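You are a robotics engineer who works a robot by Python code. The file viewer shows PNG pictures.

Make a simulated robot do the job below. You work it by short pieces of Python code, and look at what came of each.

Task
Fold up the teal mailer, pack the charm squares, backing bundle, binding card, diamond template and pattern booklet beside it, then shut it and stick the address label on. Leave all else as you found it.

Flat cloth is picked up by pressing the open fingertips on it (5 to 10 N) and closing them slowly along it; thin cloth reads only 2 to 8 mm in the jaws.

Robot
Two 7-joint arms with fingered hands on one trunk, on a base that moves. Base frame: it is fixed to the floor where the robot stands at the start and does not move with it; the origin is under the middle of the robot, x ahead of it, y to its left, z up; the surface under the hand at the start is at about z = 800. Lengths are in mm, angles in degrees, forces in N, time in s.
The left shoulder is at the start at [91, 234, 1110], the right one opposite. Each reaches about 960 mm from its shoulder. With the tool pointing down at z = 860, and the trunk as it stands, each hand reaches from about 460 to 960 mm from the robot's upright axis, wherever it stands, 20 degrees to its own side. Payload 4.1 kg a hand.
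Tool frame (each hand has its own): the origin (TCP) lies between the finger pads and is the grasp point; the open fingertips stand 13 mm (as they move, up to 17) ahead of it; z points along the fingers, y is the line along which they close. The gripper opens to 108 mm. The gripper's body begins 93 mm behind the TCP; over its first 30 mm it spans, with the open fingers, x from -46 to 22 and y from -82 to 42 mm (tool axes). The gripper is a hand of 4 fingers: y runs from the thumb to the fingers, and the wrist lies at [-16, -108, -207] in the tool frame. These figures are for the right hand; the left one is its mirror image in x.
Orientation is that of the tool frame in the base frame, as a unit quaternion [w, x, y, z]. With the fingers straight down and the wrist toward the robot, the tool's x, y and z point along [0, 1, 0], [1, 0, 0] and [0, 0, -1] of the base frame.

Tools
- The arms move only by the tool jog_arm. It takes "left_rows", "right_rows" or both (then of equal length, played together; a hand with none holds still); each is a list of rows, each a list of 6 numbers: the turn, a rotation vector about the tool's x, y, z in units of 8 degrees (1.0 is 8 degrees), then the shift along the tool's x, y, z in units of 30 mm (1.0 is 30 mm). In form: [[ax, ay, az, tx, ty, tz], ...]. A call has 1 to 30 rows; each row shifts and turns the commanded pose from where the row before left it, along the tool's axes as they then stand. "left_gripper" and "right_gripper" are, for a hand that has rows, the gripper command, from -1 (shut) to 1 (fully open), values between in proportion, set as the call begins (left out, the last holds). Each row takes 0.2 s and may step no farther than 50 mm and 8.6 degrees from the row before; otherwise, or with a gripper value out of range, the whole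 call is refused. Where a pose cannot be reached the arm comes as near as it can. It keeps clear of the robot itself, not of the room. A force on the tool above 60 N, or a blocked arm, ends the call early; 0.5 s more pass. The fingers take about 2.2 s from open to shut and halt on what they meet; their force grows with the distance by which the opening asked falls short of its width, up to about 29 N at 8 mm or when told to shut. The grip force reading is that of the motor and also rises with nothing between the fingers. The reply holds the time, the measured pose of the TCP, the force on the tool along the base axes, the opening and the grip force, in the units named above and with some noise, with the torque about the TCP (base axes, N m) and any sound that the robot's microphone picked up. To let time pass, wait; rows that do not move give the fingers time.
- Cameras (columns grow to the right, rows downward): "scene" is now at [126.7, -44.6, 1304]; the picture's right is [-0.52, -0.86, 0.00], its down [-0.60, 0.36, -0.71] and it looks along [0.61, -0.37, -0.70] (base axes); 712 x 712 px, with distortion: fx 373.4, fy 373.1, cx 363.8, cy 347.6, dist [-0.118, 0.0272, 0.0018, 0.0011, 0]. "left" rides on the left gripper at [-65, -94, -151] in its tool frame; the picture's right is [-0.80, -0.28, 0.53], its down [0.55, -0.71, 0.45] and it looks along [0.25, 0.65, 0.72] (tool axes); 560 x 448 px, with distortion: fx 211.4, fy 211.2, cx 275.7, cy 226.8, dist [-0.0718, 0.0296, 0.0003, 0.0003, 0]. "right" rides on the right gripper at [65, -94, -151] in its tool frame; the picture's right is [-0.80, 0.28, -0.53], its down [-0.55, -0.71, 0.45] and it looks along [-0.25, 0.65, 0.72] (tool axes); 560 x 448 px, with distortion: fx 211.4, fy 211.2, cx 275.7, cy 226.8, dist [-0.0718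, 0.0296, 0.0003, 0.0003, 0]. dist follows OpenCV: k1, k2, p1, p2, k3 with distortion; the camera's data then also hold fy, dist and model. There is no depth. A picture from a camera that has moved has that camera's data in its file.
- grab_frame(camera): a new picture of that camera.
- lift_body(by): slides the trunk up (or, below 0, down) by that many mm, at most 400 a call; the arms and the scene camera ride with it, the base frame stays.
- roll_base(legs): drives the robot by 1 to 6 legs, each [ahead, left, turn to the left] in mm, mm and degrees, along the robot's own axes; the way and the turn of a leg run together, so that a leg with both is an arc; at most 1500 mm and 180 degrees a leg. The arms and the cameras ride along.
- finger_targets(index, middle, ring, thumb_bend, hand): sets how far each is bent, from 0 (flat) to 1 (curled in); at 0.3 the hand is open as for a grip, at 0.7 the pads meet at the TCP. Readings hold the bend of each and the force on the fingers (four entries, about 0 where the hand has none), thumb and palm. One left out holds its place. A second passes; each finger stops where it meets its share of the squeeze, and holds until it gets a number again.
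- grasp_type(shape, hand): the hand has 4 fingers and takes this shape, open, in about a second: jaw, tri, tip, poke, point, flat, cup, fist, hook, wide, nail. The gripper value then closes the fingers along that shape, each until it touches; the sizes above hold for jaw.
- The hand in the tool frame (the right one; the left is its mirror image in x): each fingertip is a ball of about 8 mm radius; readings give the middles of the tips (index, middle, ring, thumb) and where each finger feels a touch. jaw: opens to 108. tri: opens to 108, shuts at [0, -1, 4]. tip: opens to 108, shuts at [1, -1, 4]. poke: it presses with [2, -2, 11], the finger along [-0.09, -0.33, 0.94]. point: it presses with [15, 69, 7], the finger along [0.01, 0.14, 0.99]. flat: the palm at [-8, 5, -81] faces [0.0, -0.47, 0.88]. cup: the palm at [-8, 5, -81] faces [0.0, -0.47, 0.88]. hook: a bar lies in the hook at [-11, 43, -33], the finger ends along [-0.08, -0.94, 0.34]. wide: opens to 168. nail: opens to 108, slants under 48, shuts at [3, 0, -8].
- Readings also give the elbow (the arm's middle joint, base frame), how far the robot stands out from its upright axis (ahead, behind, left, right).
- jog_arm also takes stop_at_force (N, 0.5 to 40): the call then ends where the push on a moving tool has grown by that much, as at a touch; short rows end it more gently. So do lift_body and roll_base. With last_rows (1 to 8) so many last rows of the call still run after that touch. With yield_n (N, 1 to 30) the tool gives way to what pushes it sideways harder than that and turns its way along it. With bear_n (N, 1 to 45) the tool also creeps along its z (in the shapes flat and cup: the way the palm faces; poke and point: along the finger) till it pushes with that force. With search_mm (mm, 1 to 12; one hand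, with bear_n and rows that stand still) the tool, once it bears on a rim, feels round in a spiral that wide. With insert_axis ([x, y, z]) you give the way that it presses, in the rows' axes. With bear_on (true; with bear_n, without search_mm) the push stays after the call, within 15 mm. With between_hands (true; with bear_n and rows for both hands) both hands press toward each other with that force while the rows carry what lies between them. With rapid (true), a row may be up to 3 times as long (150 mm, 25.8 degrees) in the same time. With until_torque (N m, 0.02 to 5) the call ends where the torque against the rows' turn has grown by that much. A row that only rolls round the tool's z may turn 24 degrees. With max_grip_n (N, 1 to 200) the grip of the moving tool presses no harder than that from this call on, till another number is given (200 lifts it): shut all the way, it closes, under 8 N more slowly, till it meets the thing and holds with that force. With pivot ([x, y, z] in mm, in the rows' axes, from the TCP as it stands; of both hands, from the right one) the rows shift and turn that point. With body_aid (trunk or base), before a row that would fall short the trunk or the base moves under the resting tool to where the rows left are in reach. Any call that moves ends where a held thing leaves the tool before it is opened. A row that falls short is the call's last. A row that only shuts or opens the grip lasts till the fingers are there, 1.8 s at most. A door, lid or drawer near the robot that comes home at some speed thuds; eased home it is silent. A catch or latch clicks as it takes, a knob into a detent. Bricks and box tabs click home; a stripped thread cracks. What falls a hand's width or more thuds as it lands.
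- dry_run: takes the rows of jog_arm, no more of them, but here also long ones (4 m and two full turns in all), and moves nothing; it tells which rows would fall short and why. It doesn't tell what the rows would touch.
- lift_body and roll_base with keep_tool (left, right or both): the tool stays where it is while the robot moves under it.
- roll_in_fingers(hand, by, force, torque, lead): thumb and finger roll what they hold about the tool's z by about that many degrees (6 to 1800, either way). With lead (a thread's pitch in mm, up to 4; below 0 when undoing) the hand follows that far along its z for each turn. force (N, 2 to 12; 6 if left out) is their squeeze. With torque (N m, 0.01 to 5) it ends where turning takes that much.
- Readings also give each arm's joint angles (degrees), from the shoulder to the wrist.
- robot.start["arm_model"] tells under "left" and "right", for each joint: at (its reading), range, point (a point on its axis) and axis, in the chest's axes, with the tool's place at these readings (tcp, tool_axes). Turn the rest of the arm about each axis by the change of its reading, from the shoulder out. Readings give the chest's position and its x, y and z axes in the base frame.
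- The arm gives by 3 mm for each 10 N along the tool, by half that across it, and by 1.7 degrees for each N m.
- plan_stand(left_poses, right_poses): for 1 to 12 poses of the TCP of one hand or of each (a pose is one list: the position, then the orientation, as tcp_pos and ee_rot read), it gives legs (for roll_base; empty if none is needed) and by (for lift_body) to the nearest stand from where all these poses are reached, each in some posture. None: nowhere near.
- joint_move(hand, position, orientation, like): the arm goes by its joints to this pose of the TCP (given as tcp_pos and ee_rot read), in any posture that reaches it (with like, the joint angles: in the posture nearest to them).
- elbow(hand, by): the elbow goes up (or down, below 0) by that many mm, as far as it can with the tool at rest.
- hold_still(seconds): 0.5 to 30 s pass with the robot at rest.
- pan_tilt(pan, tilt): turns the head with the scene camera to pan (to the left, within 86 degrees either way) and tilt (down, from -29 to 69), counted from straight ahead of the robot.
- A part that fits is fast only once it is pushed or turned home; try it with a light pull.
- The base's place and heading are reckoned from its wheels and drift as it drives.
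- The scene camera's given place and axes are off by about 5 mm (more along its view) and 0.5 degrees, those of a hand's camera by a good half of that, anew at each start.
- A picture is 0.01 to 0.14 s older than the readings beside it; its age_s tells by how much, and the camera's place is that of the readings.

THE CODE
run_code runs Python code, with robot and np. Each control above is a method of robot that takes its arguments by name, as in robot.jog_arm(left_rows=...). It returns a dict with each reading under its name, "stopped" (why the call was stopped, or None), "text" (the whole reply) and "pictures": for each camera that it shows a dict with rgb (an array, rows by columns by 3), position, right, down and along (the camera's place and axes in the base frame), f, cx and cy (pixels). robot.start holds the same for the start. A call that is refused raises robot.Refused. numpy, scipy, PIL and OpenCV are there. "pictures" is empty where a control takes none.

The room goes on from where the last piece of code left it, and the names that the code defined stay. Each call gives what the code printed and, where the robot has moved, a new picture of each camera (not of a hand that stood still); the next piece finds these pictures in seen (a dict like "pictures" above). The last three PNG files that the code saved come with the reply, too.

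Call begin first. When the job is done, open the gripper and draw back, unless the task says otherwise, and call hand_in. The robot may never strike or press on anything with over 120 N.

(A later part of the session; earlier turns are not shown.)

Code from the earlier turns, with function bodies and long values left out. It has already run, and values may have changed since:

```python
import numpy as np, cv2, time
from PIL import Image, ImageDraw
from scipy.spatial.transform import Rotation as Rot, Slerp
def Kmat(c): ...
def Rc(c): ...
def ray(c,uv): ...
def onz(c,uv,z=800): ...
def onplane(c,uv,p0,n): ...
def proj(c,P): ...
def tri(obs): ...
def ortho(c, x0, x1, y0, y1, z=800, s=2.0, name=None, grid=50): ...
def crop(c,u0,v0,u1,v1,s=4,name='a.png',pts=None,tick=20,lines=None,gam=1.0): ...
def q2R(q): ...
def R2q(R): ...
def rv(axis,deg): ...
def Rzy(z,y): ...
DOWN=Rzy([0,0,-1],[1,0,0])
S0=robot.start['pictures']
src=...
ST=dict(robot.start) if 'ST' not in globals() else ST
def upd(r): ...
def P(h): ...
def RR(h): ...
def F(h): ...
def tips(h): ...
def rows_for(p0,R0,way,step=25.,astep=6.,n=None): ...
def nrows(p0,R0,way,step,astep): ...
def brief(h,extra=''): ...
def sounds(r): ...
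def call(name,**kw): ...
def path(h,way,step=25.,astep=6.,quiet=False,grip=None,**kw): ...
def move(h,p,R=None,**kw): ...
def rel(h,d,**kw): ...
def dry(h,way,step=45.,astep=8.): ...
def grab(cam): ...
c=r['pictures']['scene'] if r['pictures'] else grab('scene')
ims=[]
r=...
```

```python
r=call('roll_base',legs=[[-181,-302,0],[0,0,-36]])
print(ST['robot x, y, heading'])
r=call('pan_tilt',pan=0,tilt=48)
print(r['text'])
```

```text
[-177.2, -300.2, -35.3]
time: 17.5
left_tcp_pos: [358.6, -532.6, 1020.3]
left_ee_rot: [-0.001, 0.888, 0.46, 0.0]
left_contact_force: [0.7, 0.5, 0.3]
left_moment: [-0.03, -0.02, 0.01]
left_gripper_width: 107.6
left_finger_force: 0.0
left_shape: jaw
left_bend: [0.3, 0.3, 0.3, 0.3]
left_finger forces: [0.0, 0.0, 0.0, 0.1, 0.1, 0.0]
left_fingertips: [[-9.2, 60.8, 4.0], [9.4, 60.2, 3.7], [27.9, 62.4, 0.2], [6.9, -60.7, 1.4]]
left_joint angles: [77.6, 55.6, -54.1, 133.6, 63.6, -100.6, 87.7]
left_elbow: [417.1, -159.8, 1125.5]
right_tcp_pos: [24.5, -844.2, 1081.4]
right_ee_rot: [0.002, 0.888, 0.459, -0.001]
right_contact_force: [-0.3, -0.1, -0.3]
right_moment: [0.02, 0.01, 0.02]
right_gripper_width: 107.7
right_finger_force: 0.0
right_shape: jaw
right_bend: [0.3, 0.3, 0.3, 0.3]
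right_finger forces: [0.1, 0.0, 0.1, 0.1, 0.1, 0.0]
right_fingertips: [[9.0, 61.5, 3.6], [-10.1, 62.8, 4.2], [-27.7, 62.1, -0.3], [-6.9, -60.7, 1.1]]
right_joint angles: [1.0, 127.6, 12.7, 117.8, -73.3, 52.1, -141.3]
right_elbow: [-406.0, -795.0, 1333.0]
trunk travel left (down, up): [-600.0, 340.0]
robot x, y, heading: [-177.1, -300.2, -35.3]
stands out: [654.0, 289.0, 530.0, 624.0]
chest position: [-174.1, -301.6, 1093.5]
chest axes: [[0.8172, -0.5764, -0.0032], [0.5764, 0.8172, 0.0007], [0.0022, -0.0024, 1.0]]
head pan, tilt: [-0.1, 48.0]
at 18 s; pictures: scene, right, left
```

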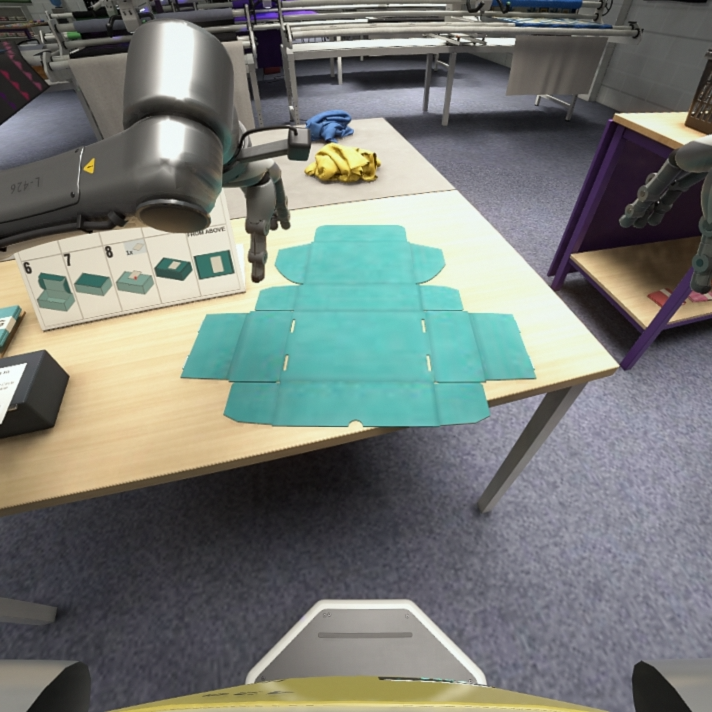

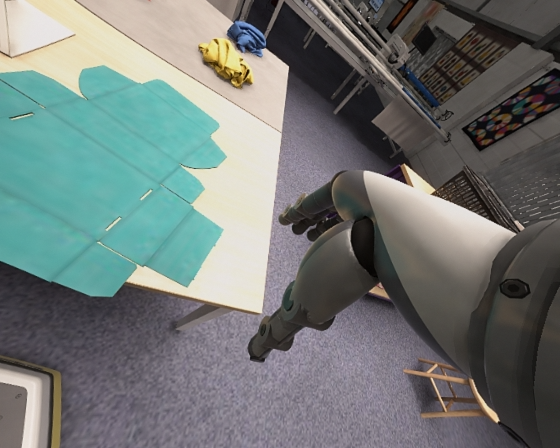

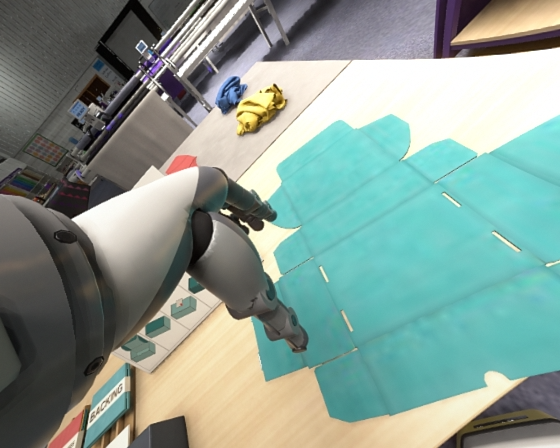

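```python
src=r'''
WF=dict(o=np.array([-177.1,-300.2,0.]),R=rv([0,0,1],-35.3))
def b2w(p): return (np.array(p,float)-WF['o'])@WF['R']
def w2b(p): return np.array(p,float)@WF['R'].T+WF['o']
def P(h): return b2w(ST[h+'_tcp_pos'])
def RR(h): return WF['R'].T@q2R(ST[h+'_ee_rot'])
def F(h): return np.array(ST[h+'_contact_force'],float)@WF['R']
def MM(h): return np.array(ST[h+'_moment'],float)@WF['R']
def cw(c):
    if c.get('W'): return c
    d=dict(c); d['position']=b2w(c['position'])
    for k in('right','down','along'): d[k]=np.array(c[k],float)@WF['R']
    d['W']=True; return d
def grab(cam):
    r=robot.grab_frame(camera=cam); upd(r); return cw(r['pictures'][cam])
def SEEN(k): return cw(seen[k])
def jmove(h,p,R,like=None):
    kw=dict(hand=h,position=[float(x) for x in w2b(p)],orientation=R2q(WF['R']@R))
    if like is not None: kw['like']=[float(x) for x in like]
    r=call('joint_move',**kw); brief(h,'err=%s'%(P(h)-p)); return r
'''
open('/workdir/h3.py','w').write(src); exec(src)
C1={k:SEEN(k) for k in seen}
ortho(C1['scene'],400,1070,-350,350,802,1.6,'a.png',50)
ortho(C1['left'],400,1070,-350,350,802,1.6,'b.png',50)
ortho(C1['right'],400,1070,-350,350,802,1.6,'c.png',50)
print(C1['scene']['position'])
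```

```text
[ 135.3    0.3 1299.2]
at 18 s; pictures: a.png, b.png, c.png
```

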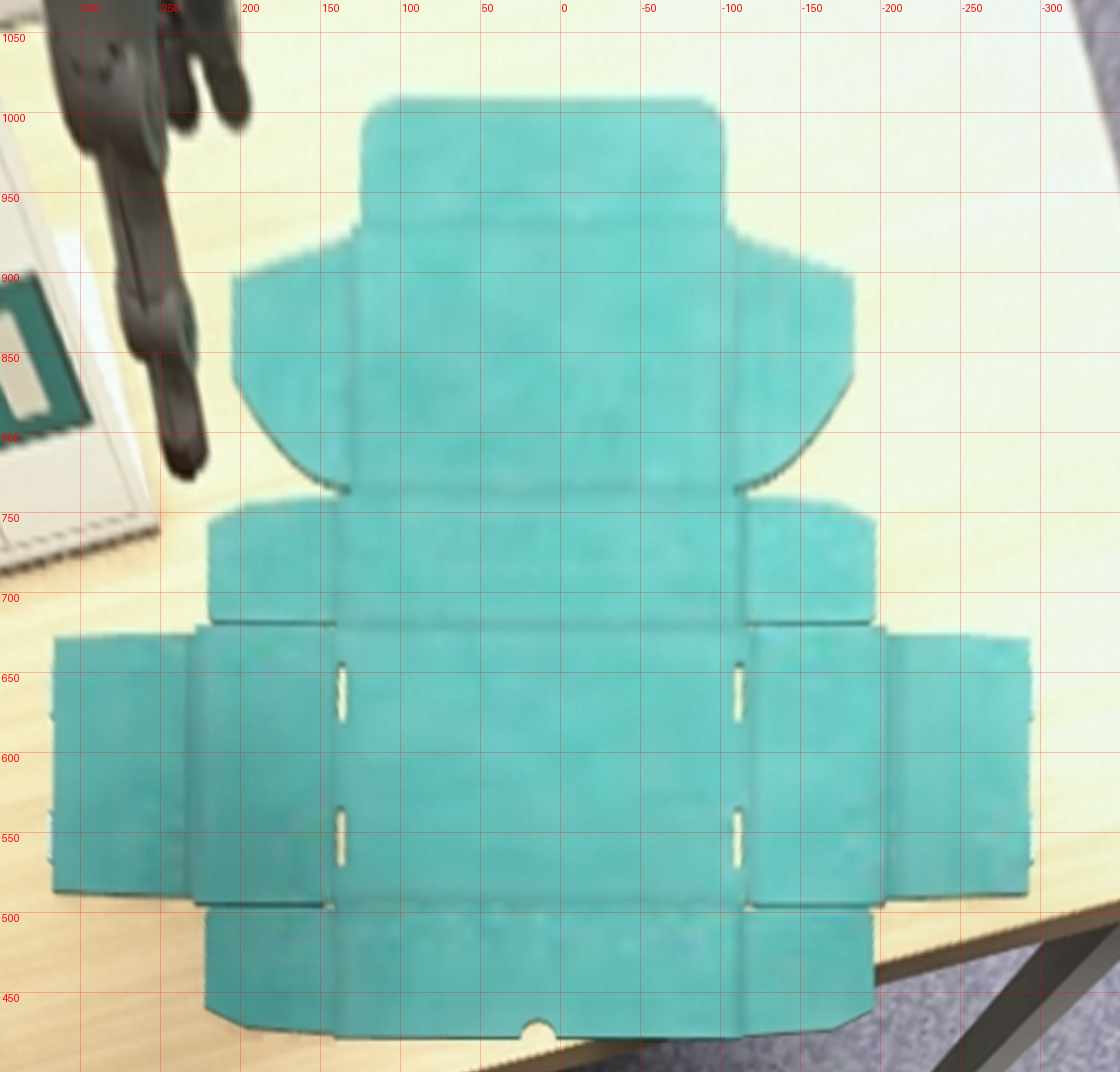

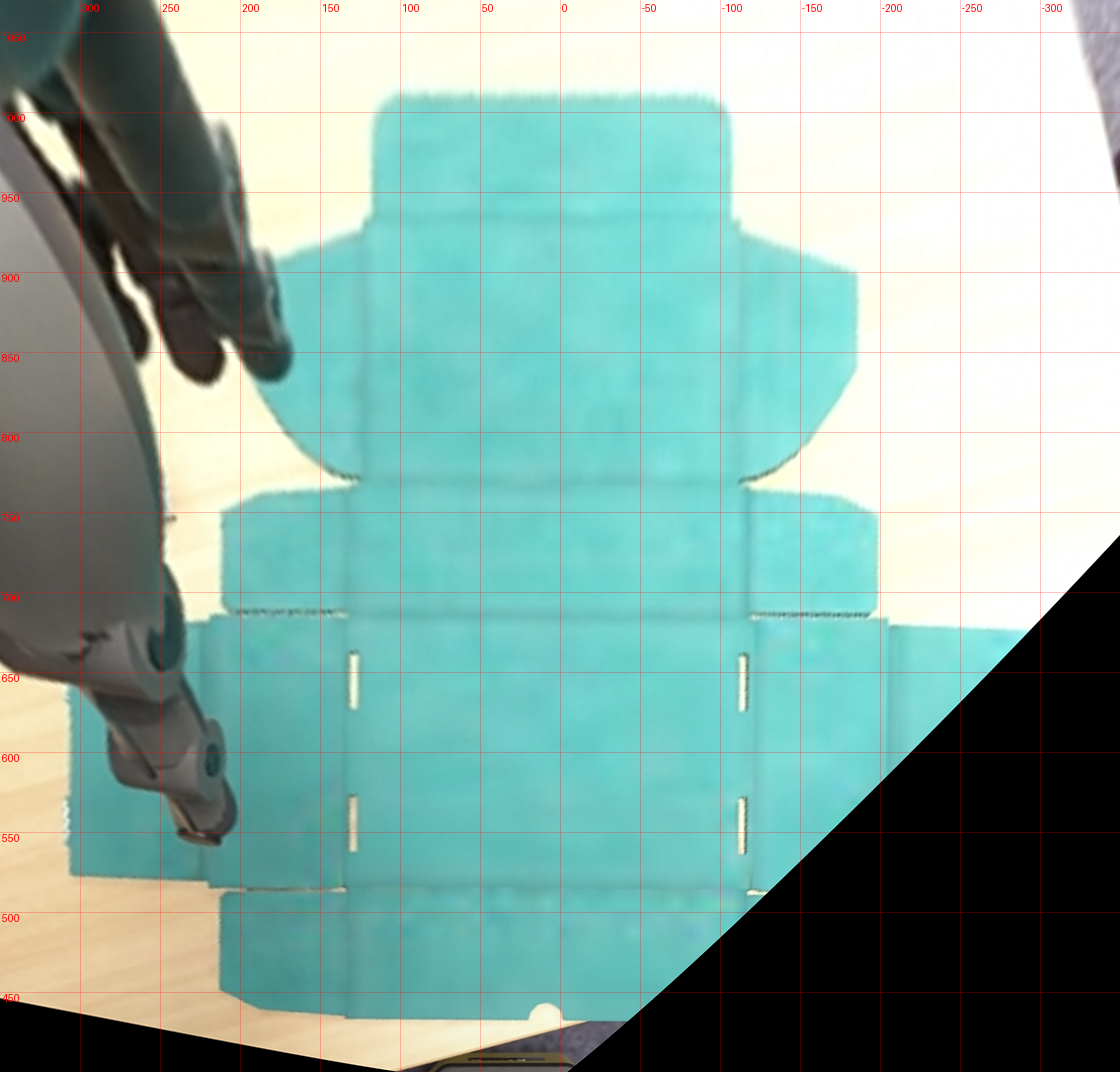

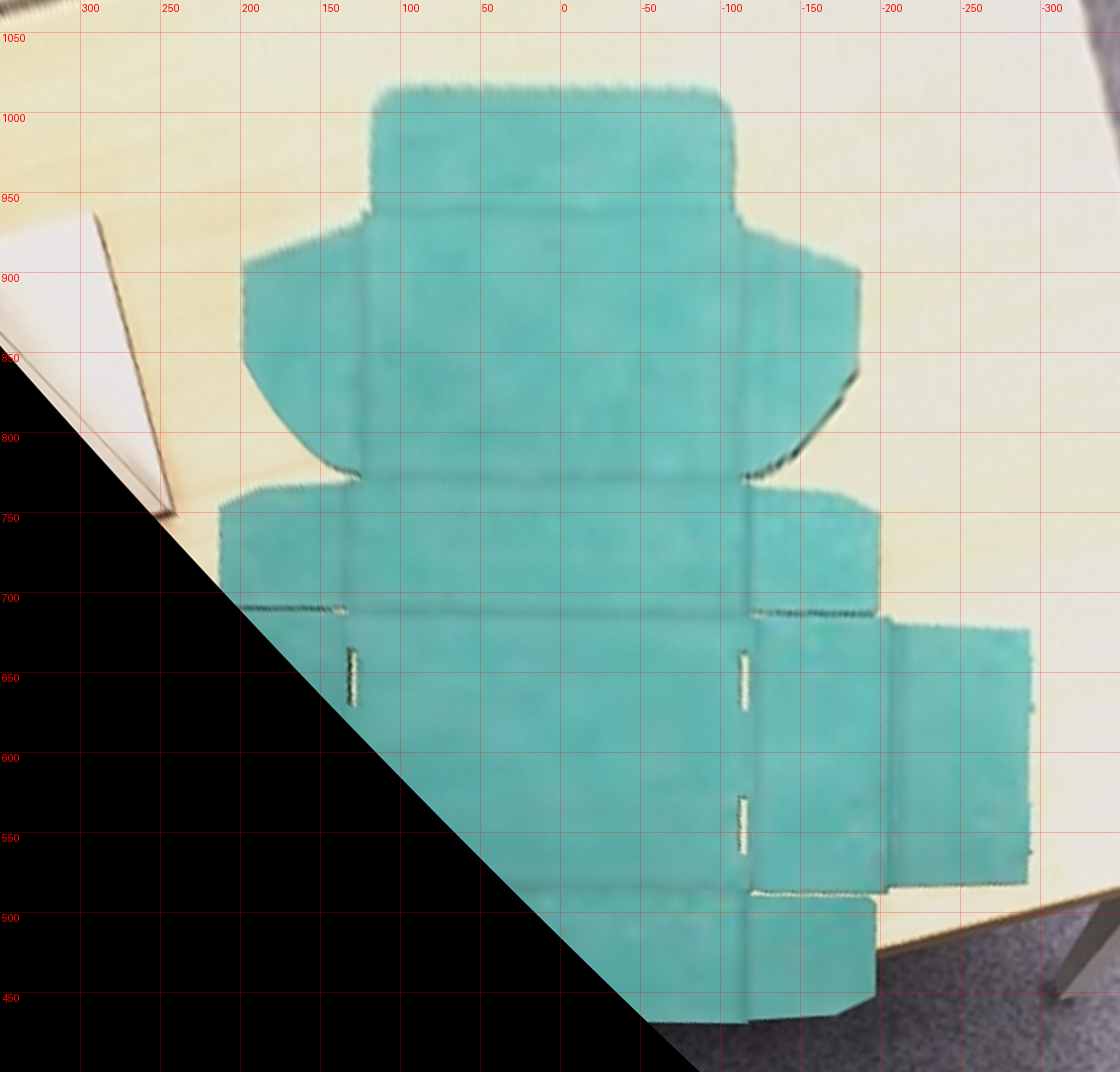

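```python
src=r'''
from scipy.optimize import least_squares
AM=robot.start['arm_model']
def fk_c(h,q,full=False):
    m=AM[h]; R=np.eye(3); t=np.zeros(3); pts=[]
    for i in range(7):
        a=np.array(m['axis'][i]); p=np.array(m['point'][i])
        pts.append(R@p+t)
        Ri=rv(a,q[i]-m['at'][i]); t=t+R@(p-Ri@p); R=R@Ri
    pos=R@np.array(m['tcp'])+t; Rt=R@np.array(m['tool_axes']).T
    return (pos,Rt,np.array(pts)) if full else (pos,Rt)
def chest():
    return b2w(ST['chest position']), WF['R'].T@np.array(ST['chest axes']).T
def fk(h,q,ch=None):
    c,A=ch or chest(); p,R,pts=fk_c(h,q,True); return c+A@p,A@R,c+pts@A.T
def ik(h,p,R,q0,ch=None,w=0.02):
    rg=np.array(AM[h]['range']); lo=rg[:,0]+2; hi=rg[:,1]-2; q0=np.clip(q0,lo+.1,hi-.1); ch=ch or chest()
    def f(q):
        pp,Rr,_=fk(h,q,ch)
        return np.r_[pp-p,np.degrees(Rot.from_matrix(Rr.T@R).as_rotvec())*3,w*(q-q0)]
    s=least_squares(f,q0,bounds=(lo,hi),max_nfev=60)
    return s.x,np.linalg.norm(s.fun[:6])
def margin(h,q):
    rg=np.array(AM[h]['range']); return np.min(np.minimum(q-rg[:,0],rg[:,1]-q))
def iks(h,p,R,n=16,ch=None,show=True):
    rg=np.array(AM[h]['range']); out=[]; rs=np.random.RandomState(1)
    for i in range(n):
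        q,e=ik(h,p,R,rs.uniform(rg[:,0]*.8+rg[:,1]*.2,rg[:,0]*.2+rg[:,1]*.8),ch)
        if e<2: out.append(q)
    out.sort(key=lambda q:-margin(h,q))
    if show:
        for q in out[:6]: print(np.round(q).astype(int),'m=%.0f'%margin(h,q),'elbow',fk(h,q,ch)[2][3],'wrist',fk(h,q,ch)[2][5])
    return out
def J(h): return np.array(ST[h+'_joint angles'])
'''
open('/workdir/h4.py','w').write(src); exec(src)
for h in('left','right'):
    p,R,pts=fk(h,J(h)); print(h,p,P(h),np.degrees(Rot.from_matrix(R.T@RR(h)).as_rotvec()));print(pts)
t=time.time()
print('right');iks('right',np.array([600,-60,950.]),rv([0,0,1],70)@DOWN)
print('left');iks('left',np.array([600,60,950.]),rv([0,0,1],-70)@DOWN)
print('right');iks('right',np.array([600,-60,950.]),DOWN)
print(time.time()-t)
```

```text
left [ 567.7  120.3 1021.7] [ 571.5  119.9 1020.3] [ 0.2  0.  -0. ]
[[  69.1  167.4 1093.8]
 [  90.2  236.  1110.1]
 [ 178.   310.1 1112.7]
 [ 402.3  459.4 1126.9]
 [ 424.9  354.3 1151. ]
 [ 459.1  136.3 1228.5]
 [ 492.2  136.4 1184.7]]
right [ 474.5 -326.7 1084. ] [ 478.9 -327.5 1081.4] [ 0.2 -0.1  0.1]
[[  69.7 -163.9 1093.9]
 [  70.2 -237.5 1093.9]
 [  69.6 -328.4 1163.9]
 [  99.  -536.4 1333.6]
 [ 204.2 -504.2 1341.2]
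 [ 365.1 -342.5 1290.3]
 [ 398.5 -342.5 1246.6]]
right
[ 58  39 -32 115  78 -86   3] m=29 elbow [ 408.  -407.7  979.8] wrist [ 578.2 -167.1 1157. ]
[ 65  49 -45 115  84 -73   5] m=29 elbow [ 406.  -442.8 1044.4] wrist [ 578.2 -167.1 1157. ]
[ 69  52 -51 116  86 -67   6] m=28 elbow [ 404.3 -451.7 1072.6] wrist [ 578.2 -167.1 1157. ]
[ 72  54 -56 116  88 -64   6] m=28 elbow [ 403.  -456.  1092.2] wrist [ 578.2 -167.1 1157. ]
[ 76  56 -61 116  90 -59   6] m=28 elbow [ 401.1 -459.3 1116.7] wrist [ 578.2 -167.1 1157. ]
[ 114   56 -124   99  -27   26  130] m=23 elbow [ 385.3 -404.9 1293.6] wrist [ 578.1 -167.2 1156.9]
left
[ 110   57 -116   97  -37   30  137] m=31 elbow [ 389.7  417.2 1274.3] wrist [ 578.2  167.2 1156.9]
[ 58  39 -33 115  78 -86   3] m=29 elbow [408.8 408.4 979.9] wrist [ 578.2  167.2 1157. ]
[ 66  48 -46 115  84 -73   5] m=29 elbow [ 407.   443.5 1044.4] wrist [ 578.2  167.2 1157. ]
[ 70  51 -51 115  86 -67   6] m=29 elbow [ 405.5  452.3 1071.9] wrist [ 578.2  167.2 1157. ]
[ 72  53 -56 115  88 -64   6] m=29 elbow [ 404.2  456.7 1091.7] wrist [ 578.2  167.1 1157. ]
[ 76  55 -61 116  90 -59   6] m=28 elbow [ 402.3  460.  1116.2] wrist [ 578.2  167.2 1157. ]
right
[ 125   45 -119  105  -99   48  -91] m=28 elbow [ 383.  -320.1 1354. ] wrist [ 491.9  -76.2 1157. ]
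[  84   48  -63  107 -119   88 -106] m=27 elbow [ 433.6 -403.5 1144.4] wrist [ 491.8  -76.3 1156.9]
[ 84  50 -74 127  55 -89  95] m=17 elbow [ 429.3 -412.8 1138.8] wrist [ 491.9  -76.1 1157. ]
[ 90  52 -82 127  57 -83  99] m=17 elbow [ 424.8 -411.9 1177. ] wrist [ 491.8  -76.1 1156.9]
[103  53 -97 127  59 -72 105] m=17 elbow [ 412.5 -398.2 1245.1] wrist [ 491.9  -76.2 1157. ]
[  71   43  -58  126   49 -102   86] m=13 elbow [ 433.4 -396.9 1051.8] wrist [ 491.9  -76.1 1157. ]
11.608440637588501
at 18 s; pictures: none, as the robot has not moved
```

```python
YAW=lambda a: rv([0,0,1],a)@DOWN
r=move('left',[540,260,1030],YAW(-50))
r=jmove('right',np.array([520,-110,1020.]),YAW(90),like=[65,49,-45,115,84,-73,5])
r=call('pan_tilt',pan=-8,tilt=38)
ims=[];HS={}
for sh in['nail','point','poke','flat']:
    r=call('grasp_type',shape=sh,hand='right'); c=grab('scene'); HS[sh]=(c,P('right'),RR('right'),ST['right_fingertips'],ST['right_bend'])
    print(sh,ST['right_fingertips'],ST['right_bend'],ST['right_gripper_width'])
    u,v=proj(c,P('right')).astype(int)
    ims.append(np.array(crop(c,u-130,v-140,u+130,v+60,2.6,None,pts=list(tips('right'))+[P('right')])))
Image.fromarray(np.vstack([np.hstack(ims[:2]),np.hstack(ims[2:])])).save('a.png')
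```

```text
L t=20.4 p=[ 539.   260.8 1030.2] F=[-0.5 -1.7 -0.8] w=107.6 ff=[0.1 0.  0.  0.  0.1 0. ] J=[ 58  84 -33 129 100 -68  12] err=[-1.   0.8  0.2] 0.1deg
R t=25.7 p=[ 520.9 -109.6 1020.6] F=[ 1.3 -0.3  0.2] w=107.7 ff=[0.  0.  0.  0.1 0.1 0.1] J=[ 67  58 -34 123 108 -79 -11] err=[0.9 0.4 0.6]
nail [[0.9, 60.2, 4.0], [-8.9, -4.8, -49.2], [-26.9, -8.1, -54.0], [-6.9, -60.7, 1.1]] [0.31, 0.92, 0.92, 0.31] 103.6
point [[14.6, 67.3, 1.6], [-11.0, -7.7, -55.0], [-27.7, -11.4, -61.0], [10.8, 36.6, -30.5]] [0.25, 0.96, 0.96, 0.96] 0.0
poke [[1.5, 6.1, 5.1], [-9.6, -4.2, -45.9], [-27.1, -8.8, -56.6], [7.4, 0.0, -40.8]] [0.67, 0.9, 0.94, 1.0] 0.0
flat [[12.2, 102.4, -24.2], [-12.5, 110.8, -16.4], [-35.3, 101.0, -21.8], [14.0, 51.5, -27.8]] [0.01, 0.02, 0.04, 0.31] 103.6
at 32 s; pictures: scene, right, left, a.png
```

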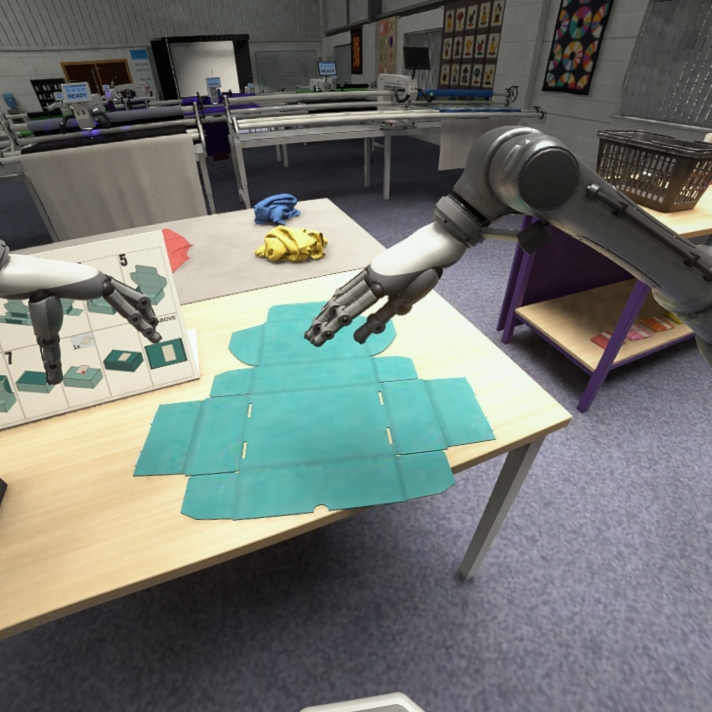

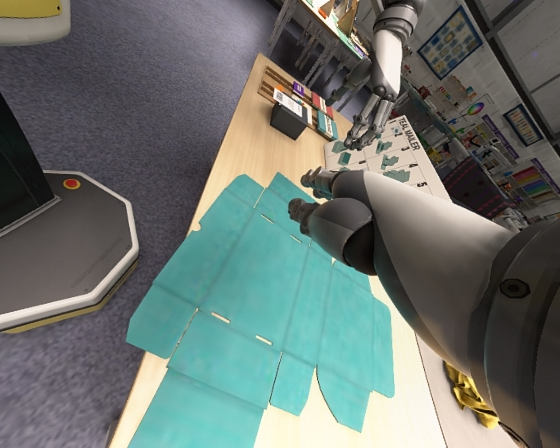

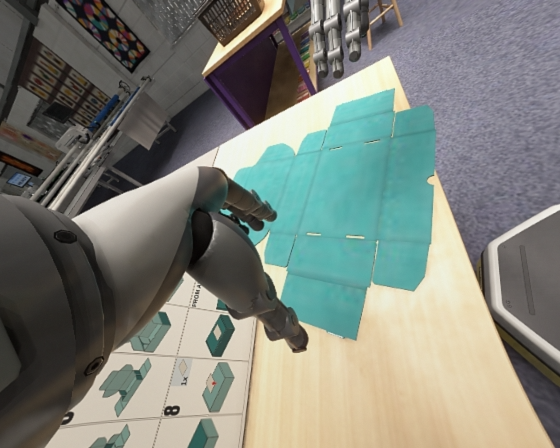

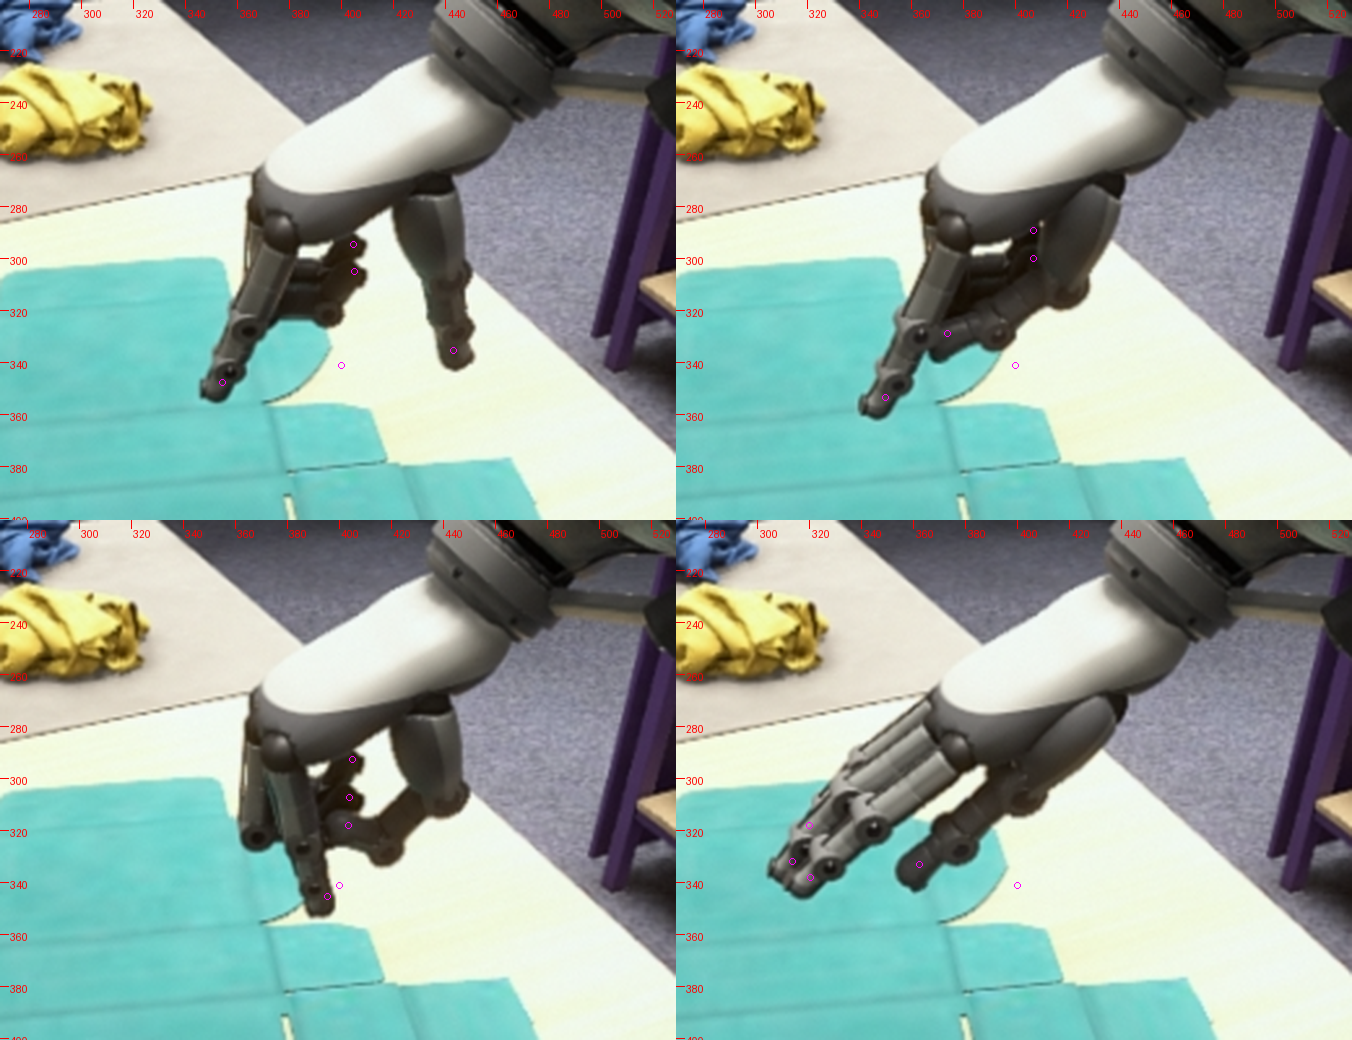

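```python
r=call('grasp_type',shape='nail',hand='right')
r=move('right',[400,-40,1100],rv([0,1,0],0)@YAW(90))
r=call('pan_tilt',pan=-8,tilt=30)
ims=[]
Z=[[0,0,0,0,0,0]]
for g in[-0.1,-0.4,-0.7,-1]:
    r=call('jog_arm',right_rows=Z*5,right_gripper=g); c=grab('scene')
    print(g,ST['right_fingertips'],ST['right_bend'],ST['right_gripper_width'])
    u,v=proj(c,P('right')).astype(int)
    ims.append(np.array(crop(c,u-65,v-70,u+65,v+30,5,None,pts=list(tips('right'))+[P('right')],gam=0.6)))
Image.fromarray(np.vstack([np.hstack(ims[:2]),np.hstack(ims[2:])])).save('a.png')
```

```text
R t=34.6 p=[ 397.8  -39.9 1097. ] F=[-0.5 -0.3 -0.5] w=105.8 ff=[0. 0. 0. 0. 0. 0.] J=[ 80  56 -31 137 113 -77  15] err=[-2.2  0.1 -3. ] 0.2deg
-0.1 [[-0.2, 30.7, -6.9], [-9.6, -3.9, -51.0], [-26.5, -6.9, -60.1], [-2.4, -34.3, -8.3]] [0.58, 0.93, 0.95, 0.3] 48.6
-0.4 [[0.2, 24.2, -7.7], [-9.6, -3.9, -51.0], [-26.5, -6.9, -60.1], [-0.5, -25.1, -9.3]] [0.66, 0.93, 0.95, 0.29] 32.8
-0.7 [[1.6, 15.8, -6.7], [-8.8, -4.4, -51.2], [-26.5, -6.9, -60.1], [1.4, -16.7, -8.9]] [0.71, 0.93, 0.95, 0.3] 16.3
-1 [[3.9, 3.3, -8.1], [-8.5, -3.8, -61.4], [-27.1, -6.2, -69.5], [2.9, -4.8, -9.8]] [0.75, 1.0, 1.0, 0.24] 0.2
at 44 s; pictures: scene, right, a.png
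```

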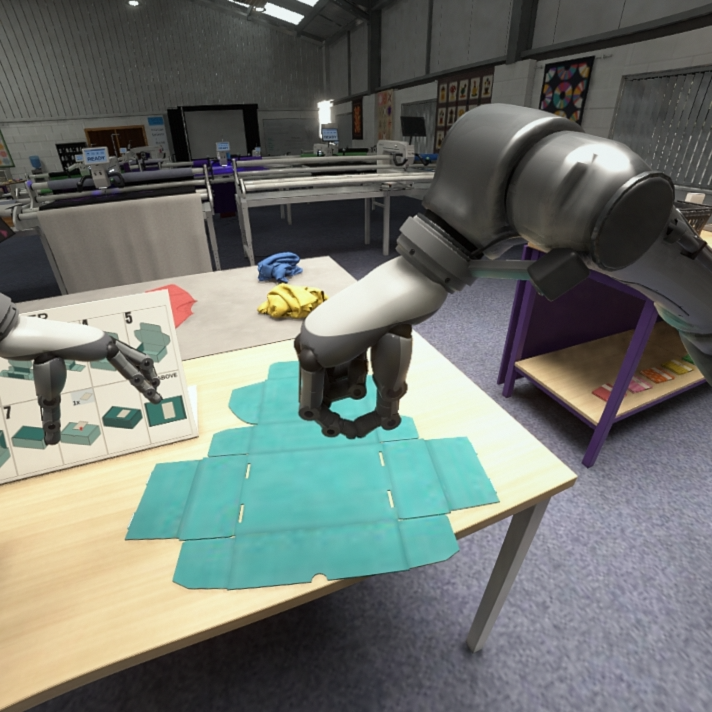

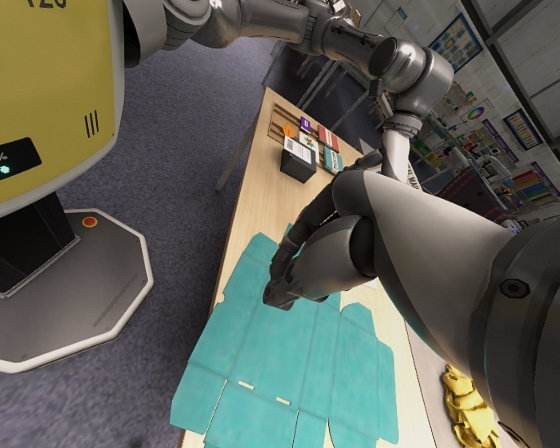

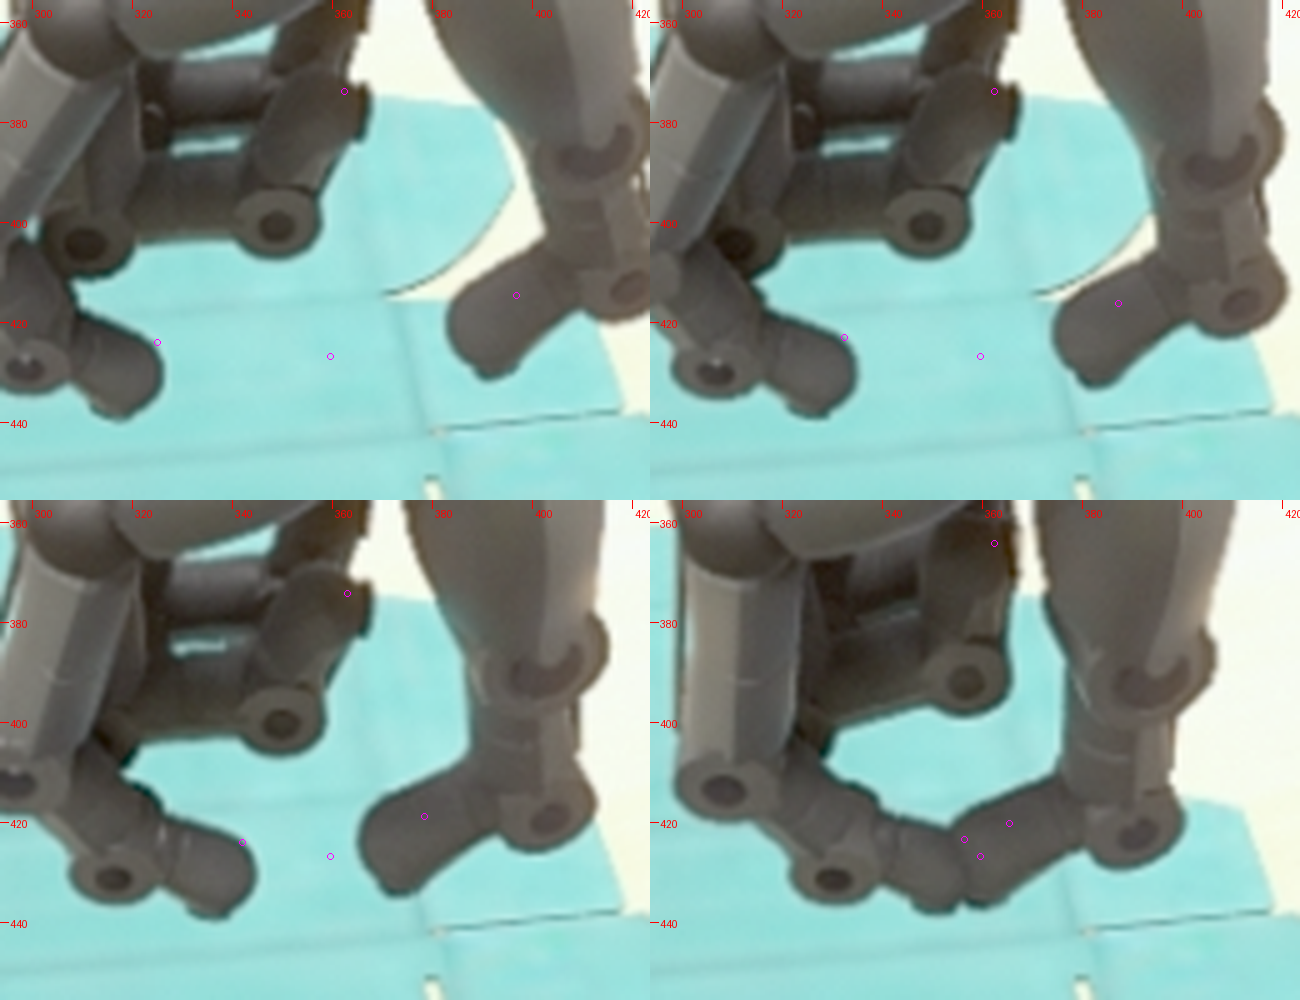

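```python
VIEWS=[]
def snap(cams=('scene','left','right')):
    for k in cams:
        c=grab(k); c['name']=k; VIEWS.append(c)
for k in C1: C1[k]['name']=k; VIEWS.append(C1[k])
r=call('grasp_type',shape='jaw',hand='right')
r=call('pan_tilt',pan=0,tilt=45)
for pr,yr,pl,yl in[([520,-230,980],70,[520,250,980],-70),([560,-170,940],30,[560,170,940],-30),([700,-200,960],60,[640,170,960],-70),([560,-280,1020],50,[540,290,1020],-60)]:
    move('right',pr,YAW(yr)); move('left',pl,YAW(yl)); call('hold_still',seconds=0.5); snap()
for pan,tilt in[(15,55),(-15,35),(0,50)]:
    call('pan_tilt',pan=pan,tilt=tilt); call('hold_still',seconds=0.5); snap(['scene'])
Image.fromarray(np.vstack([np.hstack([v['rgb'] for v in VIEWS[3:] if v['name']==k][:4]) for k in('left','right')])).resize((1680,672)).save('a.png')
```

```text
R t=48.8 p=[ 521.7 -229.6  982.9] F=[ 0.3  0.1 -0.2] w=105.8 ff=[0.  0.  0.1 0.  0.  0. ] J=[ 50  76 -28 129 104 -71  -7] err=[1.7 0.4 2.9] 0.6deg
L t=50.0 p=[519.7 250.  980.7] F=[-0.   0.6  0.2] w=107.6 ff=[0.  0.  0.  0.1 0.1 0. ] J=[ 53  81 -33 128 108 -66 -11] err=[-0.3 -0.   0.7] 0.2deg
R t=52.3 p=[ 559.7 -168.6  939.9] F=[ 0.2 -0.8  0.1] w=105.8 ff=[0.  0.1 0.1 0.  0.  0.1] J=[ 54  64 -42 136  62 -79  50] err=[-0.3  1.4 -0.1] 0.5deg
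L t=54.1 p=[560.  169.6 939.2] F=[-0.5 -0.3 -0.2] w=107.6 ff=[0.  0.  0.  0.  0.1 0.1] J=[ 57  66 -47 136  61 -75  51] err=[-0.  -0.4 -0.8] 0.2deg
R t=56.4 p=[ 700.8 -201.7  958.6] F=[ 0.3  0.2 -0.2] w=105.8 ff=[0.1 0.  0.  0.  0.  0. ] J=[ 64  56 -41  97  90 -74 -10] err=[ 0.8 -1.7 -1.4] 0.2deg
L t=58.3 p=[639.  169.7 959.3] F=[-0.3 -1.  -0.5] w=107.6 ff=[0.1 0.  0.  0.  0.  0. ] J=[ 65  60 -44 108  97 -71 -11] err=[-1.  -0.3 -0.7] 0.5deg
R t=60.7 p=[ 558.1 -280.1 1020.3] F=[ 0.1  0.1 -0.3] w=105.8 ff=[0.1 0.  0.1 0.1 0.1 0. ] J=[ 53  82 -29 125  98 -69   7] err=[-1.9 -0.1  0.3] 0.5deg
L t=62.6 p=[ 540.9  291.  1018.4] F=[-0.8  0.2 -0.7] w=107.6 ff=[0.1 0.  0.1 0.1 0.1 0.1] J=[ 55  86 -32 124 109 -67  -7] err=[ 0.9  1.  -1.6] 0.4deg
at 68 s; pictures: scene, right, left, a.png
```

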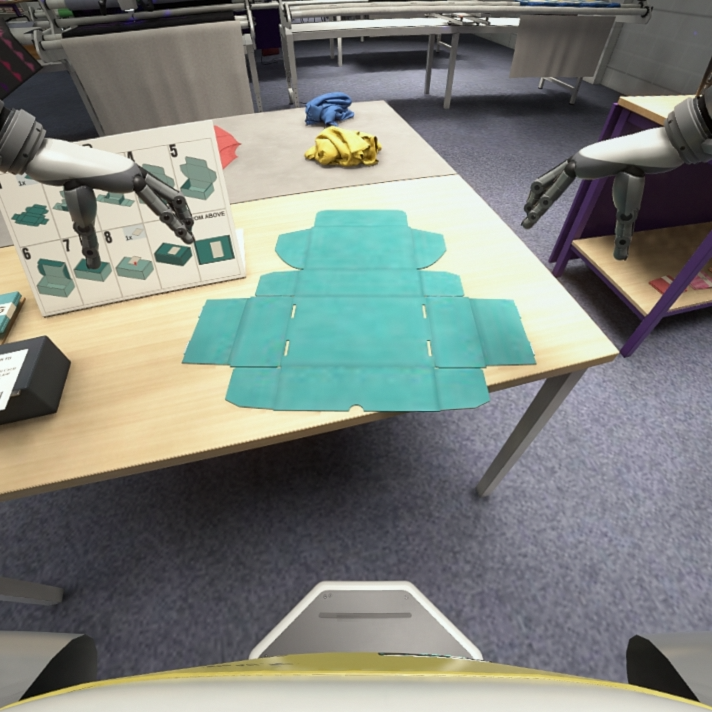

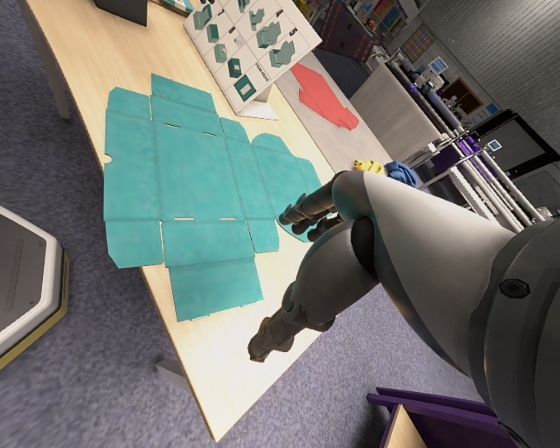

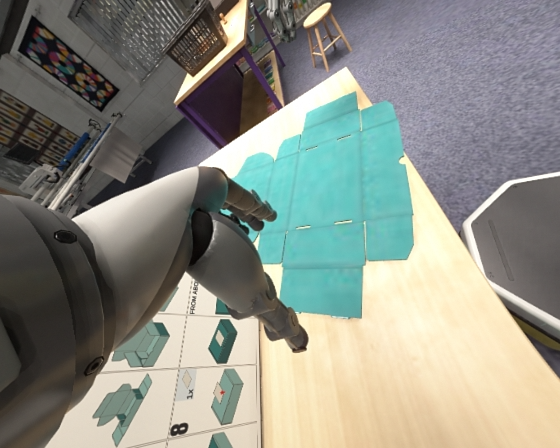

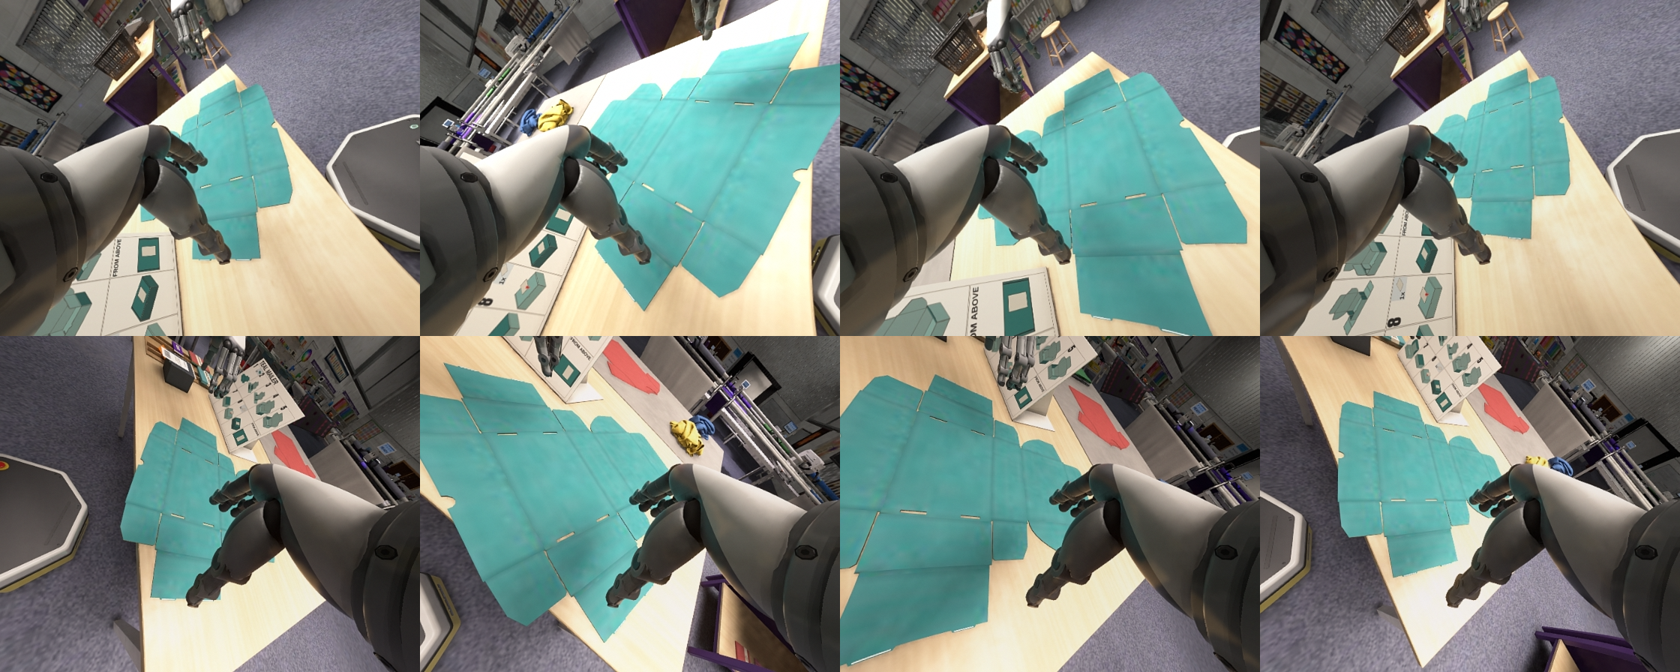

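```python
src=r'''
def tipoff(h,i=0): return np.array(ST[h+'_fingertips'][i],float)
def tipto(h,p,R=None,i=0,off=None,**kw):
    R=RR(h) if R is None else R; o=tipoff(h,i) if off is None else np.array(off,float)
    return move(h,np.array(p,float)-R@o,R,**kw)
def touch(h,d,f=2.0,step=2.0,**kw):
    return path(h,[(P(h)+np.array(d,float),None)],step=step,stop_at_force=f,**kw)
def still(s=0.5):
    return call('hold_still',seconds=s)
'''
open('/workdir/h5.py','w').write(src); exec(src)
r=call('grasp_type',shape='poke',hand='left')
for xy in[(470,260),(600,60)]:
    tipto('left',[xy[0],xy[1],880],YAW(-60))
    tipto('left',[xy[0],xy[1],826],YAW(-60),step=15)
    r=touch('left',[0,0,-25],2.0,1.0); print(r['text'][:300])
    for k in range(3):
        still(); print(tips('left')[0],F('left'),ST['left_finger forces'])
        if k<2: rel('left',[0,0,-1],quiet=True)
    if xy[0]<500: rel('left',[0,0,60])
print(ST['text'])
```

```text
L t=71.7 p=[468.9 265.7 885.5] F=[0.3 0.3 0.3] w=0.1 ff=[0.  0.  0.1 0.  0.  0. ] J=[ 39  91 -40 141  89 -48   2] err=[-0.2  0.1  0.3] 0.0deg
L t=73.1 p=[471.6 262.1 828.4] F=[-0.7  1.2 -0.1] w=0.1 ff=[0.  0.1 0.  0.1 0.  0. ] J=[ 34  85 -44 139  79 -46   3] err=[-0.  -0.2 -0.8] 0.3deg
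   STOP: stopped in row 19 (left hand): the force on the tool changed by as much as was asked; the commanded pose now lies on the row's line, as far along as the tool got
L t=77.3 p=[470.9 261.6 811.5] F=[-0.3 -0.5  0.7] w=0.1 ff=[0.5 0.  0.  0.  0.1 0.1] J=[ 32  84 -45 139  76 -46   3] err=[-0.7 -0.5  8.1] 0.0deg
time: 77.3
left_tcp_pos: [358.4, -358.8, 811.5]
left_ee_rot: [-0.001, 0.999, -0.046, -0.001]
left_contact_force: [-0.5, -0.2, 0.7]
left_moment: [0.01, 0.03, 0.0]
left_gripper_width: 0.1
left_finger_force: 0.0
left_shape: poke
left_bend: [0.7, 0.93, 0.95, 1.0]
left_finger forces: [0.5, 0.0, 0.0, 0.0,
[468.  260.2 808.2] [ 0.4  0.4 -0.4] [0.1, 0.0, 0.0, 0.0, 0.1, 0.0]
[468.4 259.3 807.9] [-0.2 -0.2  0.3] [0.7, 0.1, 0.0, 0.0, 0.0, 0.0]
[468.1 260.  807.4] [-0.4  1.2  3.5] [3.4, 0.0, 0.0, 0.1, 0.0, 0.1]
L t=81.1 p=[471.4 260.5 870.5] F=[ 0.  -0.4 -0.4] w=0.1 ff=[0.1 0.  0.  0.  0.  0.1] J=[ 38  88 -41 141  86 -48   3] err=[ 0.7 -0.3  0. ] 0.0deg
L t=84.2 p=[601.7  64.2 883.3] F=[ 0.2 -0.5  0.3] w=0.1 ff=[0.  0.  0.1 0.1 0.  0. ] J=[ 61  50 -53 119  70 -66  18] err=[-0.4  1.4  0.6] 0.2deg
L t=85.4 p=[603.   61.7 828.1] F=[ 0.2 -0.1  0.8] w=0.1 ff=[0.  0.  0.  0.1 0.1 0.1] J=[ 57  48 -56 117  65 -63  17] err=[ 0.9 -1.2 -0.6] 0.2deg
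   STOP: stopped in row 16 (left hand): the force on the tool changed by as much as was asked; the commanded pose now lies on the row's line, as far along as the tool got
L t=89.1 p=[603.2  61.7 815.1] F=[-0.3  0.2  0.3] w=0.1 ff=[0.2 0.  0.  0.1 0.  0. ] J=[ 56  47 -56 117  63 -62  16] err=[ 0.2  0.  12. ] 0.0deg
time: 89.1
left_tcp_pos: [350.9, -598.4, 815.1]
left_ee_rot: [-0.001, 0.999, -0.046, -0.001]
left_contact_force: [-0.1, 0.3, 0.3]
left_moment: [0.0, 0.0, 0.0]
left_gripper_width: 0.1
left_finger_force: 0.1
left_shape: poke
left_bend: [0.71, 0.93, 0.95, 1.0]
left_finger forces: [0.2, 0.0, 0.0, 0.1, 0
[601.5  61.4 812.7] [-0.8 -0.3  0.3] [0.0, 0.0, 0.0, 0.0, 0.1, 0.1]
[599.8  60.8 812.3] [0.1 0.7 1.1] [1.2, 0.0, 0.1, 0.0, 0.1, 0.0]
[601.1  58.7 811.6] [-0.9  0.1  4.3] [4.3, 0.1, 0.0, 0.0, 0.1, 0.0]
time: 91.9
left_tcp_pos: [349.9, -599.8, 815.0]
left_ee_rot: [0.0, 0.999, -0.046, -0.001]
left_contact_force: [-0.7, 0.6, 4.3]
left_mean force: [-0.86, -0.28, 3.89]
left_moment: [0.03, 0.05, -0.01]
left_gripper_width: 0.1
left_finger_force: 0.0
left_shape: poke
left_bend: [0.71, 0.93, 0.95, 1.0]
left_finger forces: [4.3, 0.1, 0.0, 0.0, 0.1, 0.0]
left_fingertips: [[-2.5, 0.1, 3.4], [9.7, -3.3, -49.5], [27.0, -7.1, -58.9], [-5.9, -3.4, -43.6]]
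left_touch: [[-5.4, 3.0, 12.1], -, -, -]
left_joint angles: [55.4, 47.2, -56.4, 116.7, 63.3, -62.2, 16.1]
left_elbow: [393.6, -153.2, 974.0]
right_tcp_pos: [116.6, -852.1, 1019.8]
right_ee_rot: [0.001, 0.61, 0.793, -0.001]
right_contact_force: [0.3, 0.5, 0.1]
right_mean force: [-0.03, 0.18, 0.01]
right_moment: [0.0, 0.03, -0.03]
right_gripper_width: 105.8
right_finger_force: 0.1
right_shape: jaw
right_bend: [0.3, 0.3, 0.3, 0.31]
right_finger forces: [0.1, 0.0, 0.0, 0.0, 0.0, 0.0]
right_fingertips: [[7.6, 62.1, 5.0], [-10.2, 61.6, 4.2], [-27.6, 61.8, -0.1], [-7.1, -61.2, 1.9]]
right_joint angles: [54.6, 82.1, -29.5, 124.6, 99.3, -69.9, 7.4]
right_elbow: [-307.8, -921.5, 1123.7]
trunk travel left (down, up): [-596.0, 344.0]
robot x, y, heading: [-177.2, -300.2, -35.3]
stands out: [663.0, 289.0, 524.0, 661.0]
chest position: [-174.5, -302.7, 1089.3]
chest axes: [[0.8172, -0.5763, -0.0034], [0.5763, 0.8172, 0.0009], [0.0022, -0.0027, 1.0]]
head pan, tilt: [0.0, 50.1]
at 92 s; pictures: scene, left
```

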